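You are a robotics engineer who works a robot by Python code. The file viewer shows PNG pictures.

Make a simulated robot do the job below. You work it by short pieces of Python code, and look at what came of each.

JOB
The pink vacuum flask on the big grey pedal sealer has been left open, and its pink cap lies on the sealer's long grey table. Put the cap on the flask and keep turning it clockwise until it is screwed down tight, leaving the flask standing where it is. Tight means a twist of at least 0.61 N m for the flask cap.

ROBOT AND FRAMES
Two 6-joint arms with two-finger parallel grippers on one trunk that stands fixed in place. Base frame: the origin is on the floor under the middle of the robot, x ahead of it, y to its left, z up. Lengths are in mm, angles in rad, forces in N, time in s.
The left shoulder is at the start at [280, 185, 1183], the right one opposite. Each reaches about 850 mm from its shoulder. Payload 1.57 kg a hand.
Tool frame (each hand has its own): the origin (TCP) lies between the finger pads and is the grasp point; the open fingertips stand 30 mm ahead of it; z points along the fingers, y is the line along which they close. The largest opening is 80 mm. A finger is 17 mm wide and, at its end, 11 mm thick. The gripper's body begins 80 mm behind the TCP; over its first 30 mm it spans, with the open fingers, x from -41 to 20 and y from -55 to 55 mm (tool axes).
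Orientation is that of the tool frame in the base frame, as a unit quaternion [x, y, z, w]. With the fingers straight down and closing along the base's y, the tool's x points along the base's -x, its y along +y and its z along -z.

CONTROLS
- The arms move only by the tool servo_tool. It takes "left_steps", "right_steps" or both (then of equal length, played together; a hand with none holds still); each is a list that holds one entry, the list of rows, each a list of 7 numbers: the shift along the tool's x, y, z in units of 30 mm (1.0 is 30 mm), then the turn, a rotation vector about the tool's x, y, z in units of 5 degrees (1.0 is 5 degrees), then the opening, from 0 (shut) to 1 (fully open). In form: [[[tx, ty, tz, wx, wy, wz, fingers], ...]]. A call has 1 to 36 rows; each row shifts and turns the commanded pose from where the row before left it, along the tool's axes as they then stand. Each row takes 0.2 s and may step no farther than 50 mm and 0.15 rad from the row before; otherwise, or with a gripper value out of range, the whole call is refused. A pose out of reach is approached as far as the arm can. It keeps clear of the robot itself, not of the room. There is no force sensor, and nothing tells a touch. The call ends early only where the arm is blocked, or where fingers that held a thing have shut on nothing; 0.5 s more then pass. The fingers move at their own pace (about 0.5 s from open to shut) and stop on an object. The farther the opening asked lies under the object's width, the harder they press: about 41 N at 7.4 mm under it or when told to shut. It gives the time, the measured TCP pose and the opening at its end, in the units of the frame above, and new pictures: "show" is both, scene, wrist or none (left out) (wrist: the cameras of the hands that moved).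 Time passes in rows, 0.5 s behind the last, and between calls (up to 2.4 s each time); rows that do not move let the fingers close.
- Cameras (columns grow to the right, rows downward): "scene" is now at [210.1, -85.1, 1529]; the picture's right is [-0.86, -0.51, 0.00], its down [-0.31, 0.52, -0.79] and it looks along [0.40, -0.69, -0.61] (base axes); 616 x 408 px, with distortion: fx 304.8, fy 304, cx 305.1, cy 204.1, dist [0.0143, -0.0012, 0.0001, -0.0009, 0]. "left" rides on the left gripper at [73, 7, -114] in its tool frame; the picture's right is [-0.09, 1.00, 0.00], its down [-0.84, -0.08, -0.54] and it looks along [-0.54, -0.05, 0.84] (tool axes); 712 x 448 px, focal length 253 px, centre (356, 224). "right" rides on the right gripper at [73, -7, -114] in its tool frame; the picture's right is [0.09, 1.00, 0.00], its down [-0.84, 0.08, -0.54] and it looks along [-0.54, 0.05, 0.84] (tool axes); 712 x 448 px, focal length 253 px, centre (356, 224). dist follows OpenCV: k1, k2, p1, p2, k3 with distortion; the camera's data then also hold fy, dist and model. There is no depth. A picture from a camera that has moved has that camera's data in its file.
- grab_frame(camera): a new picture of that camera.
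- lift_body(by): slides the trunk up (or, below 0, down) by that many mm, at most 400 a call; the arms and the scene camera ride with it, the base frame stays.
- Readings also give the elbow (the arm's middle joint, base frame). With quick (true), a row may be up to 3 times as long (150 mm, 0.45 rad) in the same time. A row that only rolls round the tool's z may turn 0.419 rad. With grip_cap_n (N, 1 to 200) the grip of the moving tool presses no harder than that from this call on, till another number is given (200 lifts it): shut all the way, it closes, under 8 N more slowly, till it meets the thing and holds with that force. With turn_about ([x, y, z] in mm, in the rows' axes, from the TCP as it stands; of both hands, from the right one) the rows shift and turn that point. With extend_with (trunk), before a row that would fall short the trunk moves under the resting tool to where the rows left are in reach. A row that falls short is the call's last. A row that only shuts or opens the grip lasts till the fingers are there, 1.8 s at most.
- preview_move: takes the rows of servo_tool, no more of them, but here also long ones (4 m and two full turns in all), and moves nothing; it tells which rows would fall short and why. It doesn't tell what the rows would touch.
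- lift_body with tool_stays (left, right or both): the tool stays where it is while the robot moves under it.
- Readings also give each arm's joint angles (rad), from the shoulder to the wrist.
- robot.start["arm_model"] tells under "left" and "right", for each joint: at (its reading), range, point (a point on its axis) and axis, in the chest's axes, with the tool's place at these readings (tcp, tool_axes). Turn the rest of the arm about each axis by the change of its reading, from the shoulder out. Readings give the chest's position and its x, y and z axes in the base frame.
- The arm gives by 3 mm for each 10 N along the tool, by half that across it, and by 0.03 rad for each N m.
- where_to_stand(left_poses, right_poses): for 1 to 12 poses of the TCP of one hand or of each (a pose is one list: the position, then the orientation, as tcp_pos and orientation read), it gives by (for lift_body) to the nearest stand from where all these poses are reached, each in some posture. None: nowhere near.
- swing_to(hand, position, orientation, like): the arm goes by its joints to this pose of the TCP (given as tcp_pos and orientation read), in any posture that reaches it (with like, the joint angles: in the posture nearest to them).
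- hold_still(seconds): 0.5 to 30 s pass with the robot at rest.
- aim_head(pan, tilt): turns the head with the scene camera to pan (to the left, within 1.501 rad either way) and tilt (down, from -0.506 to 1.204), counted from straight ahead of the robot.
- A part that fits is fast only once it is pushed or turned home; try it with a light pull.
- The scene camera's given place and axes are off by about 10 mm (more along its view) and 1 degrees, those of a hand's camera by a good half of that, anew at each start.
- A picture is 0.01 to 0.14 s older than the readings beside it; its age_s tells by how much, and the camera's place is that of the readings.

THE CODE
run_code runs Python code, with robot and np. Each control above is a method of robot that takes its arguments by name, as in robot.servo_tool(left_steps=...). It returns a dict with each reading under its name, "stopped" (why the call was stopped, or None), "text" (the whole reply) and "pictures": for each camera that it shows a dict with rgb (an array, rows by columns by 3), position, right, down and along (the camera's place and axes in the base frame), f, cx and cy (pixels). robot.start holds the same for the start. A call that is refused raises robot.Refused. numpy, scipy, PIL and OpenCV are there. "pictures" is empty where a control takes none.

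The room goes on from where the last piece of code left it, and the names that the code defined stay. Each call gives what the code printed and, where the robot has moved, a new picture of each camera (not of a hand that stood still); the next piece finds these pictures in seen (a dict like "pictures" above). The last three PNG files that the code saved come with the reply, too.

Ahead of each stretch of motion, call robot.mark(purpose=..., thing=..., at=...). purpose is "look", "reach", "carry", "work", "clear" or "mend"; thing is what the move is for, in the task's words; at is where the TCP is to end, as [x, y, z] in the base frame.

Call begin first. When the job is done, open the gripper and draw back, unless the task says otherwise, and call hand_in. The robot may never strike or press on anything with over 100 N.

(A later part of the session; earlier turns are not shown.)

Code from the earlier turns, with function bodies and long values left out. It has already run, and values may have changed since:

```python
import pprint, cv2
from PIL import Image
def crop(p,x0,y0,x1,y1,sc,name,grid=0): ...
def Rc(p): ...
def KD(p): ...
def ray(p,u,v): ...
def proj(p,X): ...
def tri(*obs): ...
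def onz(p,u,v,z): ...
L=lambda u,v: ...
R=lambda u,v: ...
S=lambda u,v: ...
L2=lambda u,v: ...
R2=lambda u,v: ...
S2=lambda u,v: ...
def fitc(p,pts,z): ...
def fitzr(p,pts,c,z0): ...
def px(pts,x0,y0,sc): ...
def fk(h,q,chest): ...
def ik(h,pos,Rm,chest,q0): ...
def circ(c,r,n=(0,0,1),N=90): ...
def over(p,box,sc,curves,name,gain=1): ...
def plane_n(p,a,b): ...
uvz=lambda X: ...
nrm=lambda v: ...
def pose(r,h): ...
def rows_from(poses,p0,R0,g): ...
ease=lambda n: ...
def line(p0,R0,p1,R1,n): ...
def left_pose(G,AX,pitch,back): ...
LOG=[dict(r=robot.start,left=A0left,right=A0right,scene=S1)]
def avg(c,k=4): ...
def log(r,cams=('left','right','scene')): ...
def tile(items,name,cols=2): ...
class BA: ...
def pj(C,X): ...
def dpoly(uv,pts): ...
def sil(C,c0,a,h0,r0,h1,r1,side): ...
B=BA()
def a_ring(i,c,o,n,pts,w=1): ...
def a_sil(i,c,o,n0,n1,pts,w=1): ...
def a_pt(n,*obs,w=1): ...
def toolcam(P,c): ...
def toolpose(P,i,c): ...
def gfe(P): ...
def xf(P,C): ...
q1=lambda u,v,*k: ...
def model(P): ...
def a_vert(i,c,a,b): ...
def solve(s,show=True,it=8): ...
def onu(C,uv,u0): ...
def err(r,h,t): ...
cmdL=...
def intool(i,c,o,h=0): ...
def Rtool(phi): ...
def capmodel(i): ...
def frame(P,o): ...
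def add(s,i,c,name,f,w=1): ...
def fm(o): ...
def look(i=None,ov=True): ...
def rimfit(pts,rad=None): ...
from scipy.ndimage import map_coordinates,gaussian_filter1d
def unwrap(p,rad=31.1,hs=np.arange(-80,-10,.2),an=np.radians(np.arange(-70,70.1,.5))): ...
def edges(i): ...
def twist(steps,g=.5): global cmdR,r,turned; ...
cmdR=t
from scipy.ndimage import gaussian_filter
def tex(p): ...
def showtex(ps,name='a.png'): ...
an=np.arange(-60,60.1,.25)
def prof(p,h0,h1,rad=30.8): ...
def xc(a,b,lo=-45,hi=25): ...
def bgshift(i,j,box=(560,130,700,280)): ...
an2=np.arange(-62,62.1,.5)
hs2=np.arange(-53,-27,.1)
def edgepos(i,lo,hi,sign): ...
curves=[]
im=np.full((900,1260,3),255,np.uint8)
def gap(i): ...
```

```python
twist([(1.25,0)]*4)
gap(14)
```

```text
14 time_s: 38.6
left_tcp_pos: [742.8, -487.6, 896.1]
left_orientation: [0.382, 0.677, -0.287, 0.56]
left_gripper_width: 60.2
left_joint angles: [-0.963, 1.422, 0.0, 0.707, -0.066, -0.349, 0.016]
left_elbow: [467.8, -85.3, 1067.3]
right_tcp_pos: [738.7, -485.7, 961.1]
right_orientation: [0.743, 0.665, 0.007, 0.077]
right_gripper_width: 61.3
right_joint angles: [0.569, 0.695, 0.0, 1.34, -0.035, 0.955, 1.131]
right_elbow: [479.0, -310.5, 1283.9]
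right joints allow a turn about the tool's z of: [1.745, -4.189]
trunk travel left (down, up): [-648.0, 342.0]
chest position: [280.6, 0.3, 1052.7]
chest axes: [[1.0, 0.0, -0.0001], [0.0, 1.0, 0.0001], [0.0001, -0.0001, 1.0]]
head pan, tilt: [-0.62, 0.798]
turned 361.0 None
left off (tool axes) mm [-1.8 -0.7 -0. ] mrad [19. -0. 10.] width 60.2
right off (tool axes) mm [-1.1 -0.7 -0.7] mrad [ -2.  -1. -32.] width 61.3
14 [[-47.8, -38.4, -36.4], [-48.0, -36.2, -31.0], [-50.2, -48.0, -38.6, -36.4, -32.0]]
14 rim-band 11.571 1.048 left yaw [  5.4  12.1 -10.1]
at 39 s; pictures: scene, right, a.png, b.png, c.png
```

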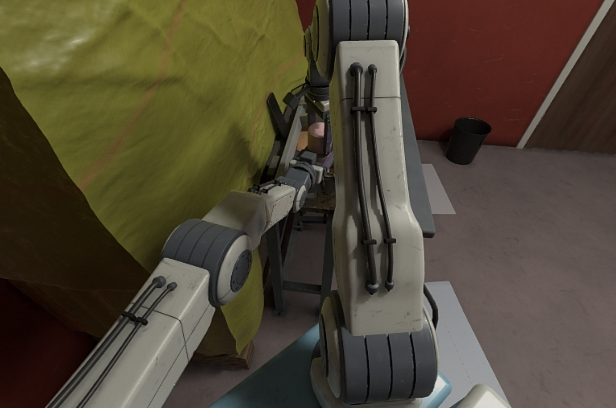

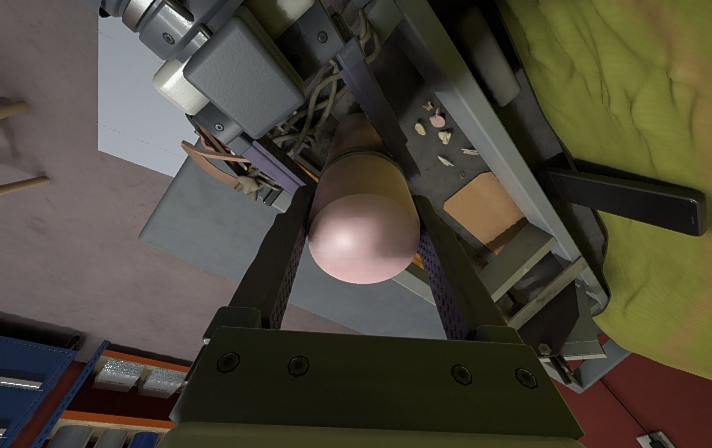

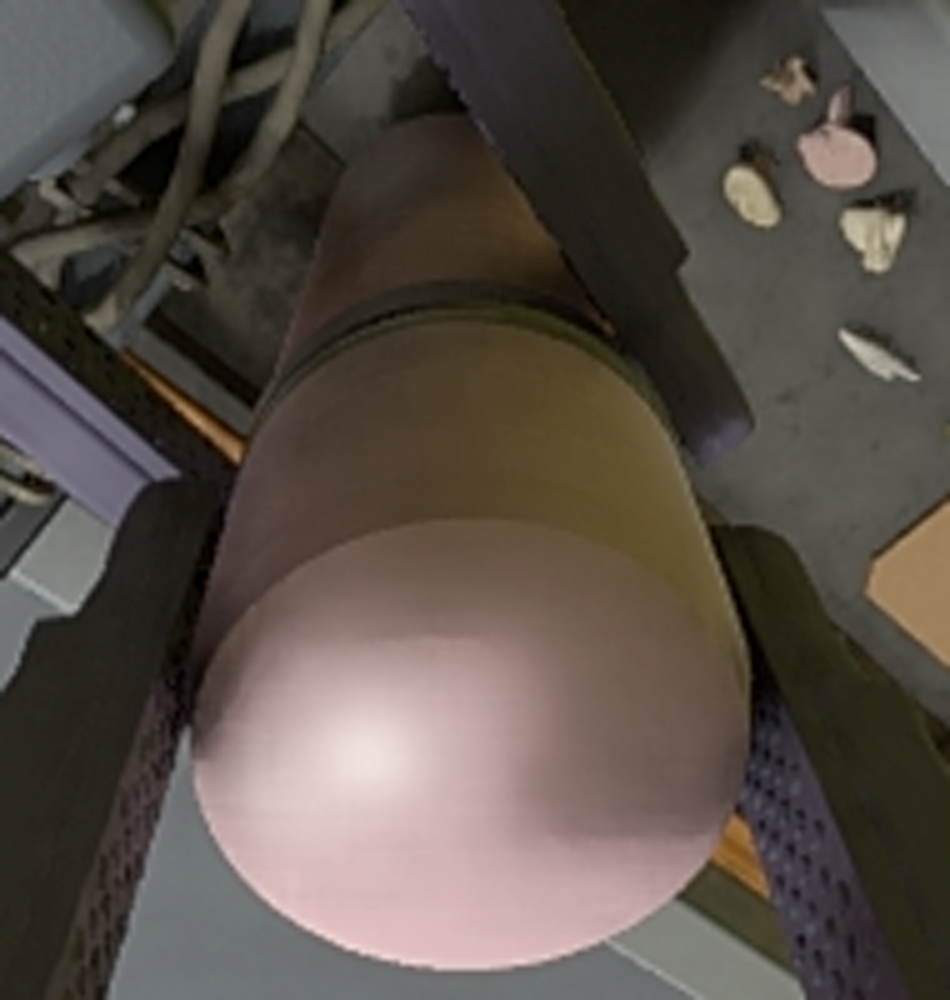

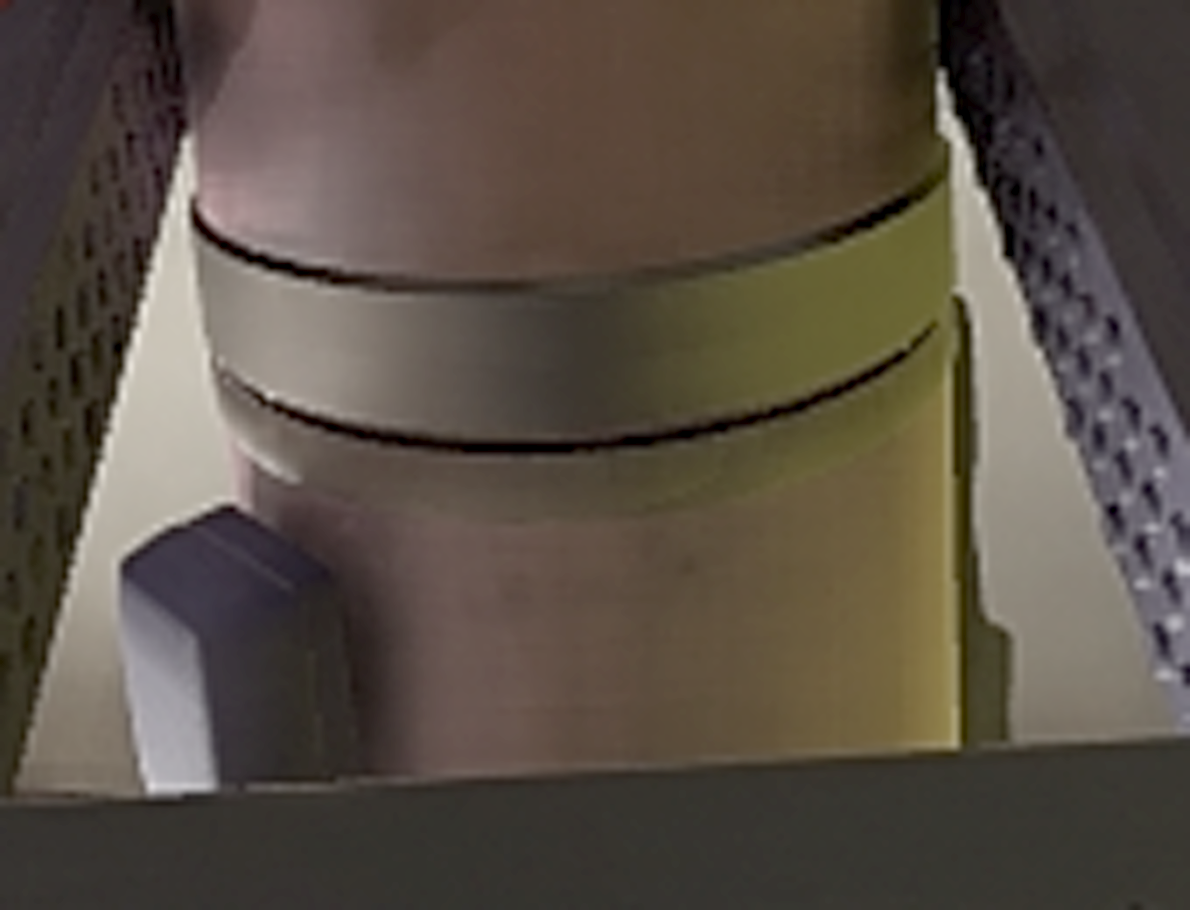

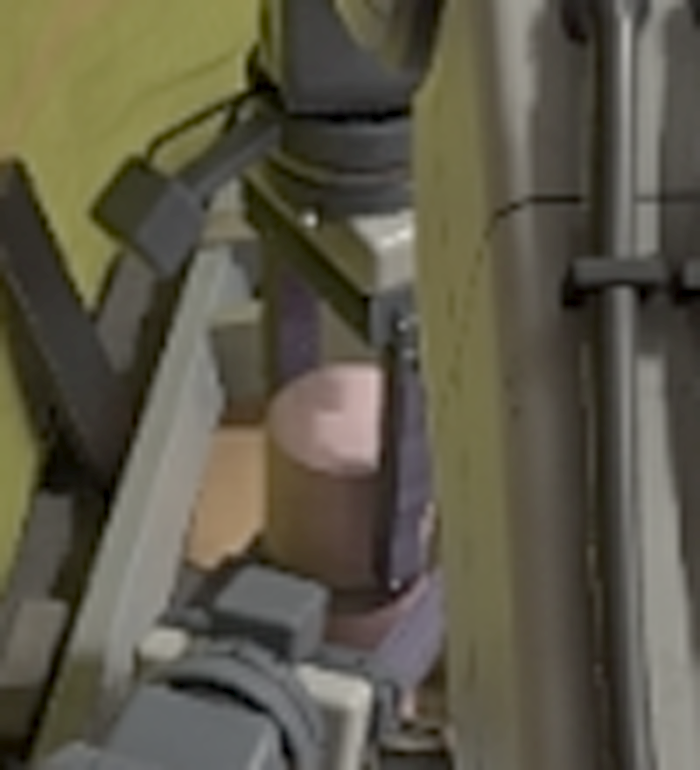

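```python
tR=(cmdR[0]-cmdR[1][:,2]*125,cmdR[1])
rr=[[0,0,0,0,0,0,g] for g in(.72,.82,1.)]+[[0,0,0,0,0,0,1.]]+rows_from(line(*cmdR,*tR,9),*cmdR,1)
gl_=[.5]*7+[.69,.74,.79,.86,.94,1.]
robot.mark(purpose="clear",thing="pink cap and pink vacuum flask",at=[float(x) for x in tR[0]])
r=robot.servo_tool(right_steps=[rr],left_steps=[[[0,0,0,0,0,0,g] for g in gl_]]);log(r);cmdR=tR
err(r,'left',cmdL);err(r,'right',cmdR);gap(15)
over(B.cam(B.p,15,'right'),(290,60,430,200),7,fm('G')[2:],'a.png',1.3)
over(B.cam(B.p,15,'left'),(260,130,470,350),5,fm('G')[2:],'b.png',1.5)
```

```text
15 time_s: 42.0
left_tcp_pos: [742.3, -487.9, 898.0]
left_orientation: [0.371, 0.682, -0.283, 0.563]
left_gripper_width: 80.2
left_joint angles: [-0.969, 1.419, 0.0, 0.714, 0.01, -0.354, -0.042]
left_elbow: [467.5, -86.4, 1068.8]
right_tcp_pos: [725.0, -471.3, 1085.9]
right_orientation: [0.753, 0.654, 0.005, 0.077]
right_gripper_width: 79.9
right_joint angles: [0.557, 0.548, 0.0, 1.171, -0.037, 1.271, 1.162]
right_elbow: [450.5, -290.6, 1315.8]
left joints allow a turn about the tool's z of: [2.967, -2.967]
right joints allow a turn about the tool's z of: [1.745, -4.014]
trunk travel left (down, up): [-648.0, 342.0]
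chest position: [280.6, 0.3, 1052.8]
chest axes: [[1.0, 0.0, -0.0001], [0.0, 1.0, 0.0001], [0.0001, -0.0001, 1.0]]
head pan, tilt: [-0.62, 0.798]
left off (tool axes) mm [-3.7 -1.3 -0.5] mrad [-4. -2. -3.] width 80.2
right off (tool axes) mm [ 0.1 -0.6 -2. ] mrad [ 2. -5. -2.] width 79.9
code35:5: RuntimeWarning: invalid value encountered in divide
  m=(hs>lo)&(hs<hi);g=np.clip(g[m],0,None)**2;return (g*hs[m,None]).sum(0)/g.sum(0)
15 rim-band 11.271 1.502 left yaw [ 1.  -0.3  1.1]
at 42 s; pictures: scene, right, left, a.png, b.png
```

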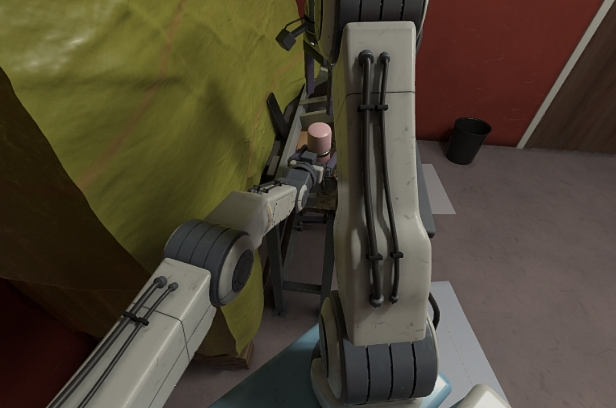

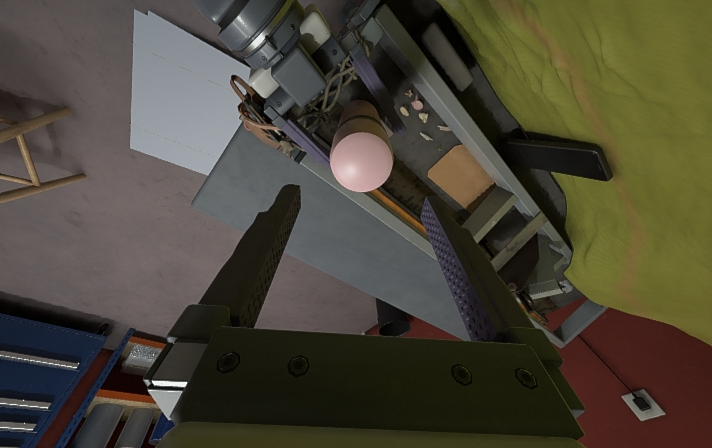

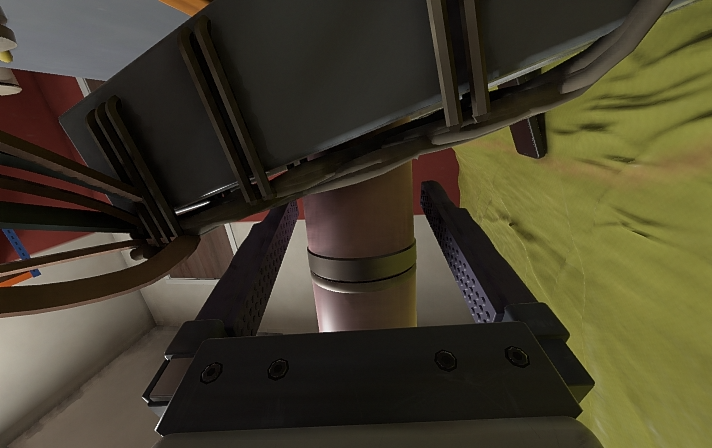

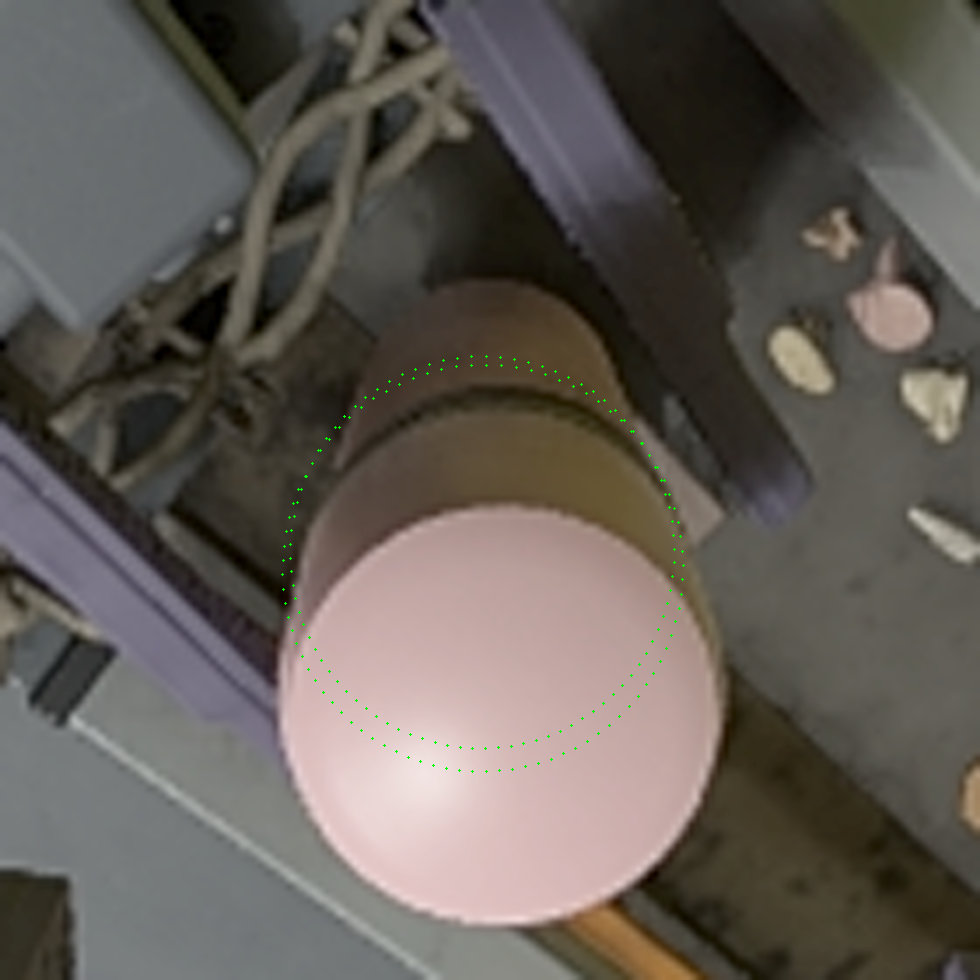

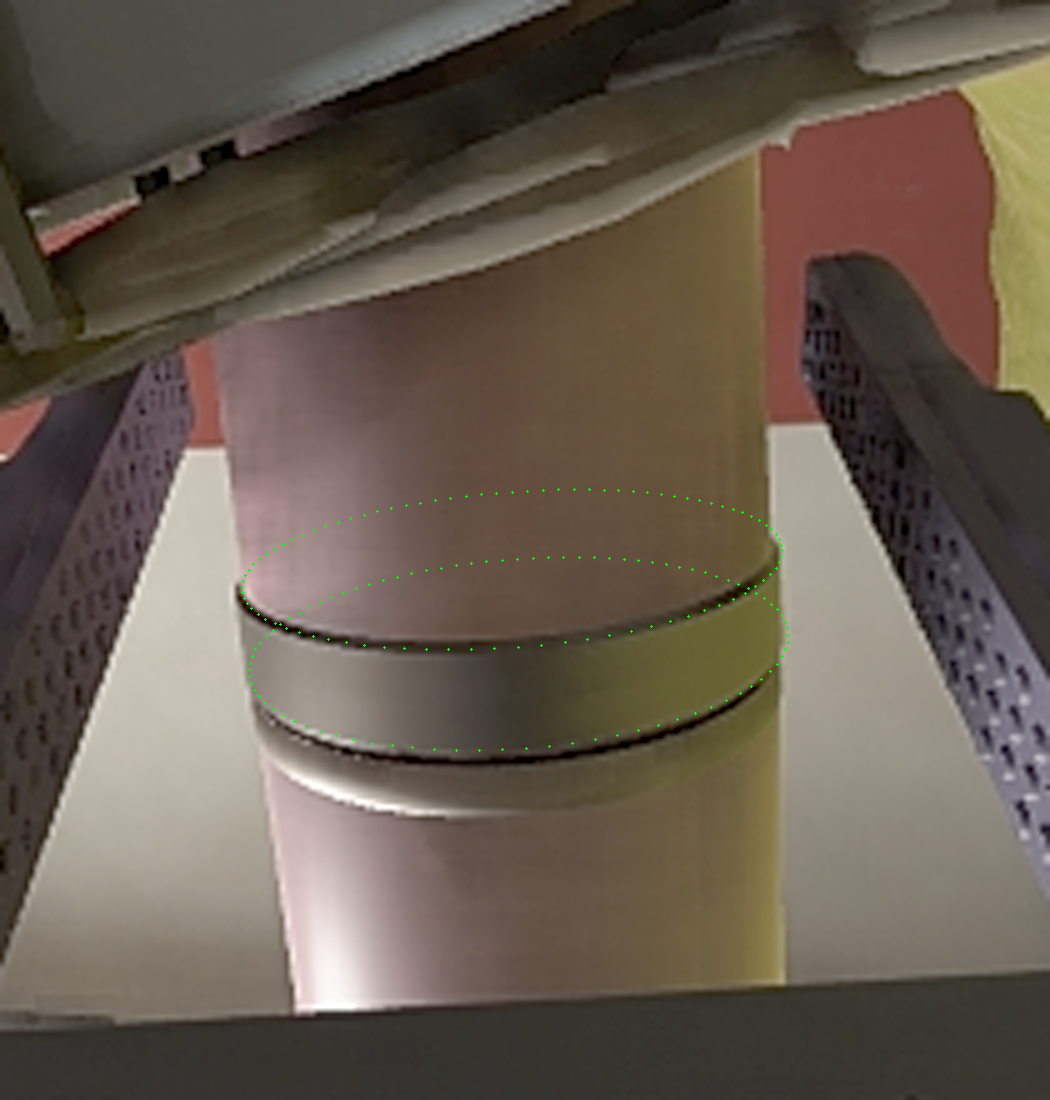

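```python
tL=(cmdL[0]-cmdL[1][:,2]*140,cmdL[1])
rl=rows_from(line(*cmdL,*tL,10),*cmdL,1)
pv=robot.preview_move(left_steps=[rl])['text'];print(pv)
if 'every row' in pv:
    robot.mark(purpose="clear",thing="pink vacuum flask",at=[float(x) for x in tL[0]])
    r=robot.servo_tool(left_steps=[rl]);log(r);cmdL=tL
    over(B.cam(B.p,16,'left'),(290,70,430,240),6,fm('G')[2:],'a.png',1.5)
    tile([(LOG[2]['scene'],(250,60,370,240),5,1.4),(LOG[16]['scene'],(250,60,370,240),5,1.4)],'b.png')
```

```text
every row is in reach
16 time_s: 45.1
left_tcp_pos: [664.6, -375.0, 922.8]
left_orientation: [0.371, 0.682, -0.283, 0.563]
left_gripper_width: 80.2
left_joint angles: [-0.97, 0.965, 0.0, 1.684, 0.007, -0.871, -0.037]
left_elbow: [444.5, -56.8, 1213.8]
right_tcp_pos: [724.9, -471.4, 1085.7]
right_orientation: [0.753, 0.654, 0.005, 0.077]
right_gripper_width: 79.9
right_joint angles: [0.557, 0.548, 0.0, 1.171, -0.037, 1.272, 1.162]
right_elbow: [450.5, -290.6, 1315.8]
left joints allow a turn about the tool's z of: [2.967, -2.967]
trunk travel left (down, up): [-648.0, 342.0]
chest position: [280.6, 0.3, 1052.7]
chest axes: [[1.0, 0.0, -0.0001], [0.0, 1.0, 0.0001], [0.0001, -0.0001, 1.0]]
head pan, tilt: [-0.62, 0.798]
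at 45 s; pictures: scene, left, a.png, b.png
```

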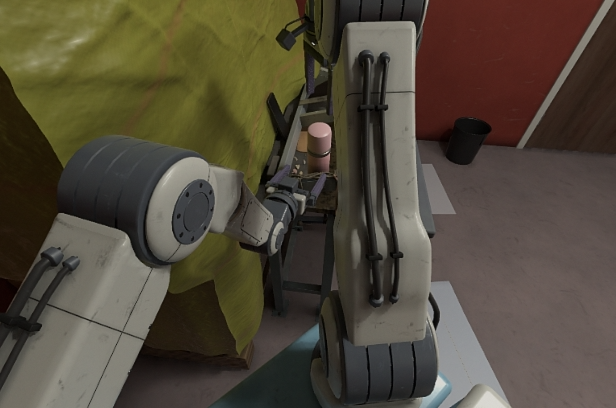

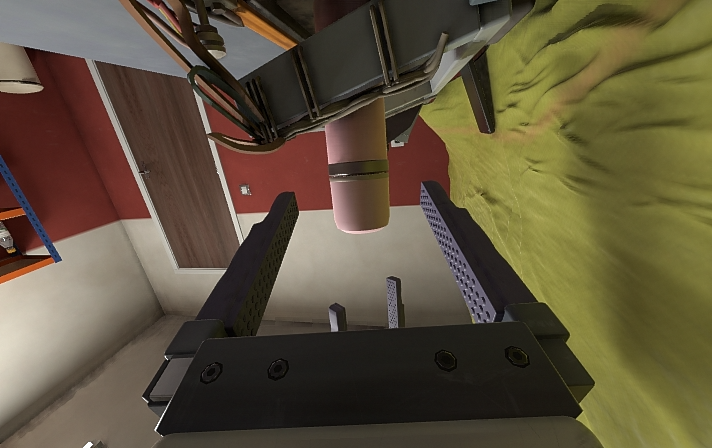

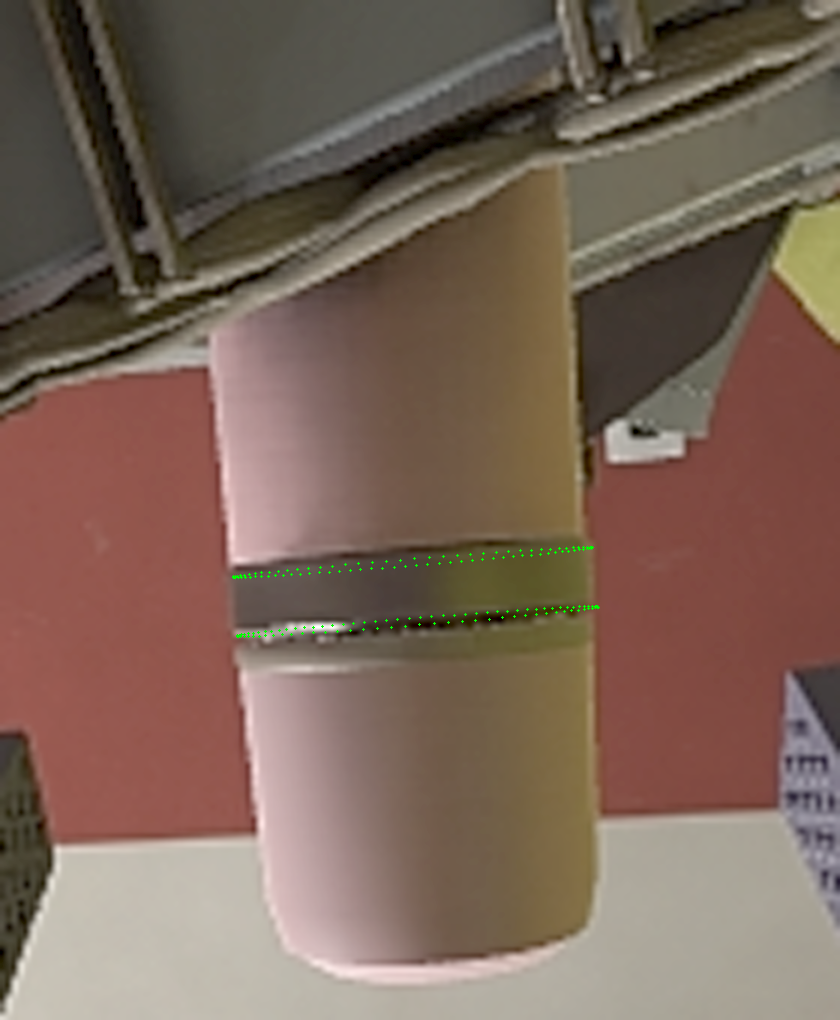

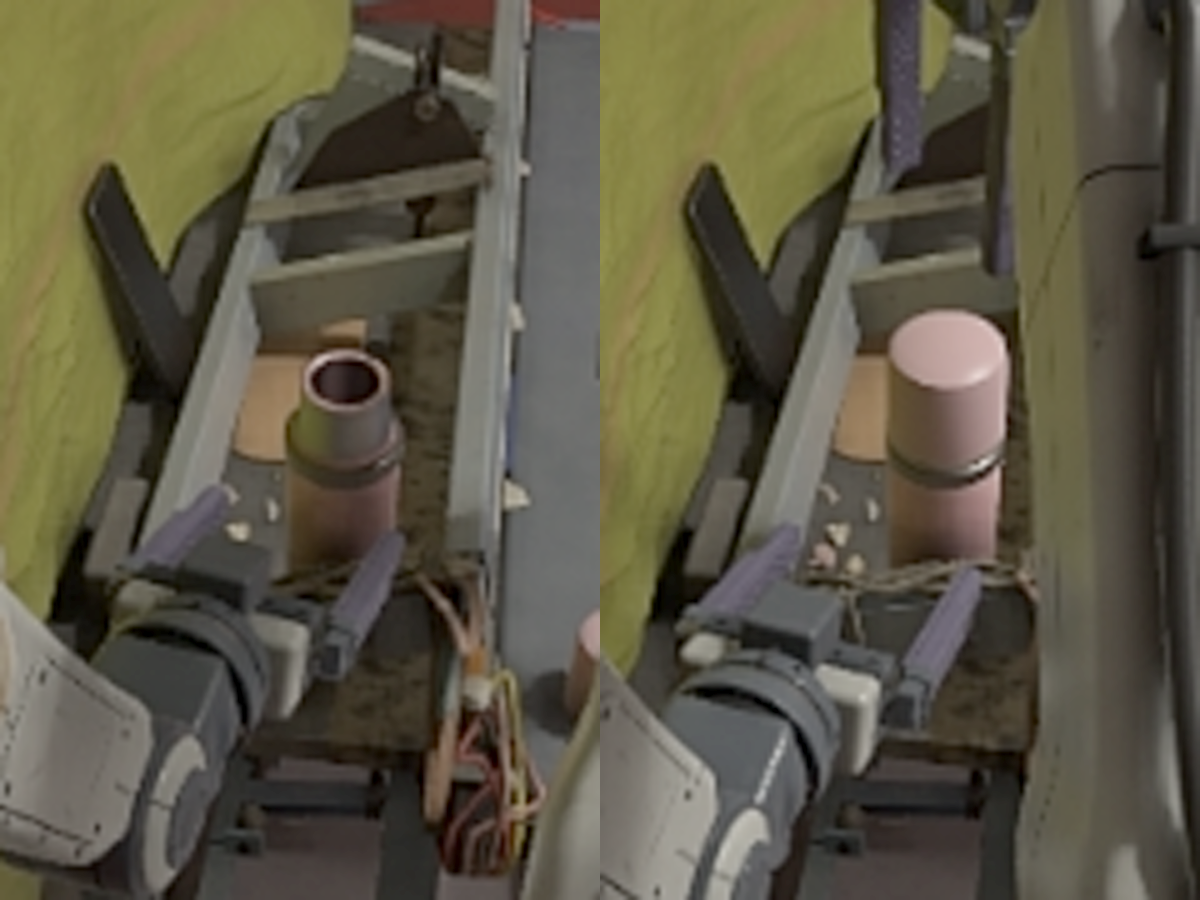

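Request:
hand_in()

```text
Handed in.
```

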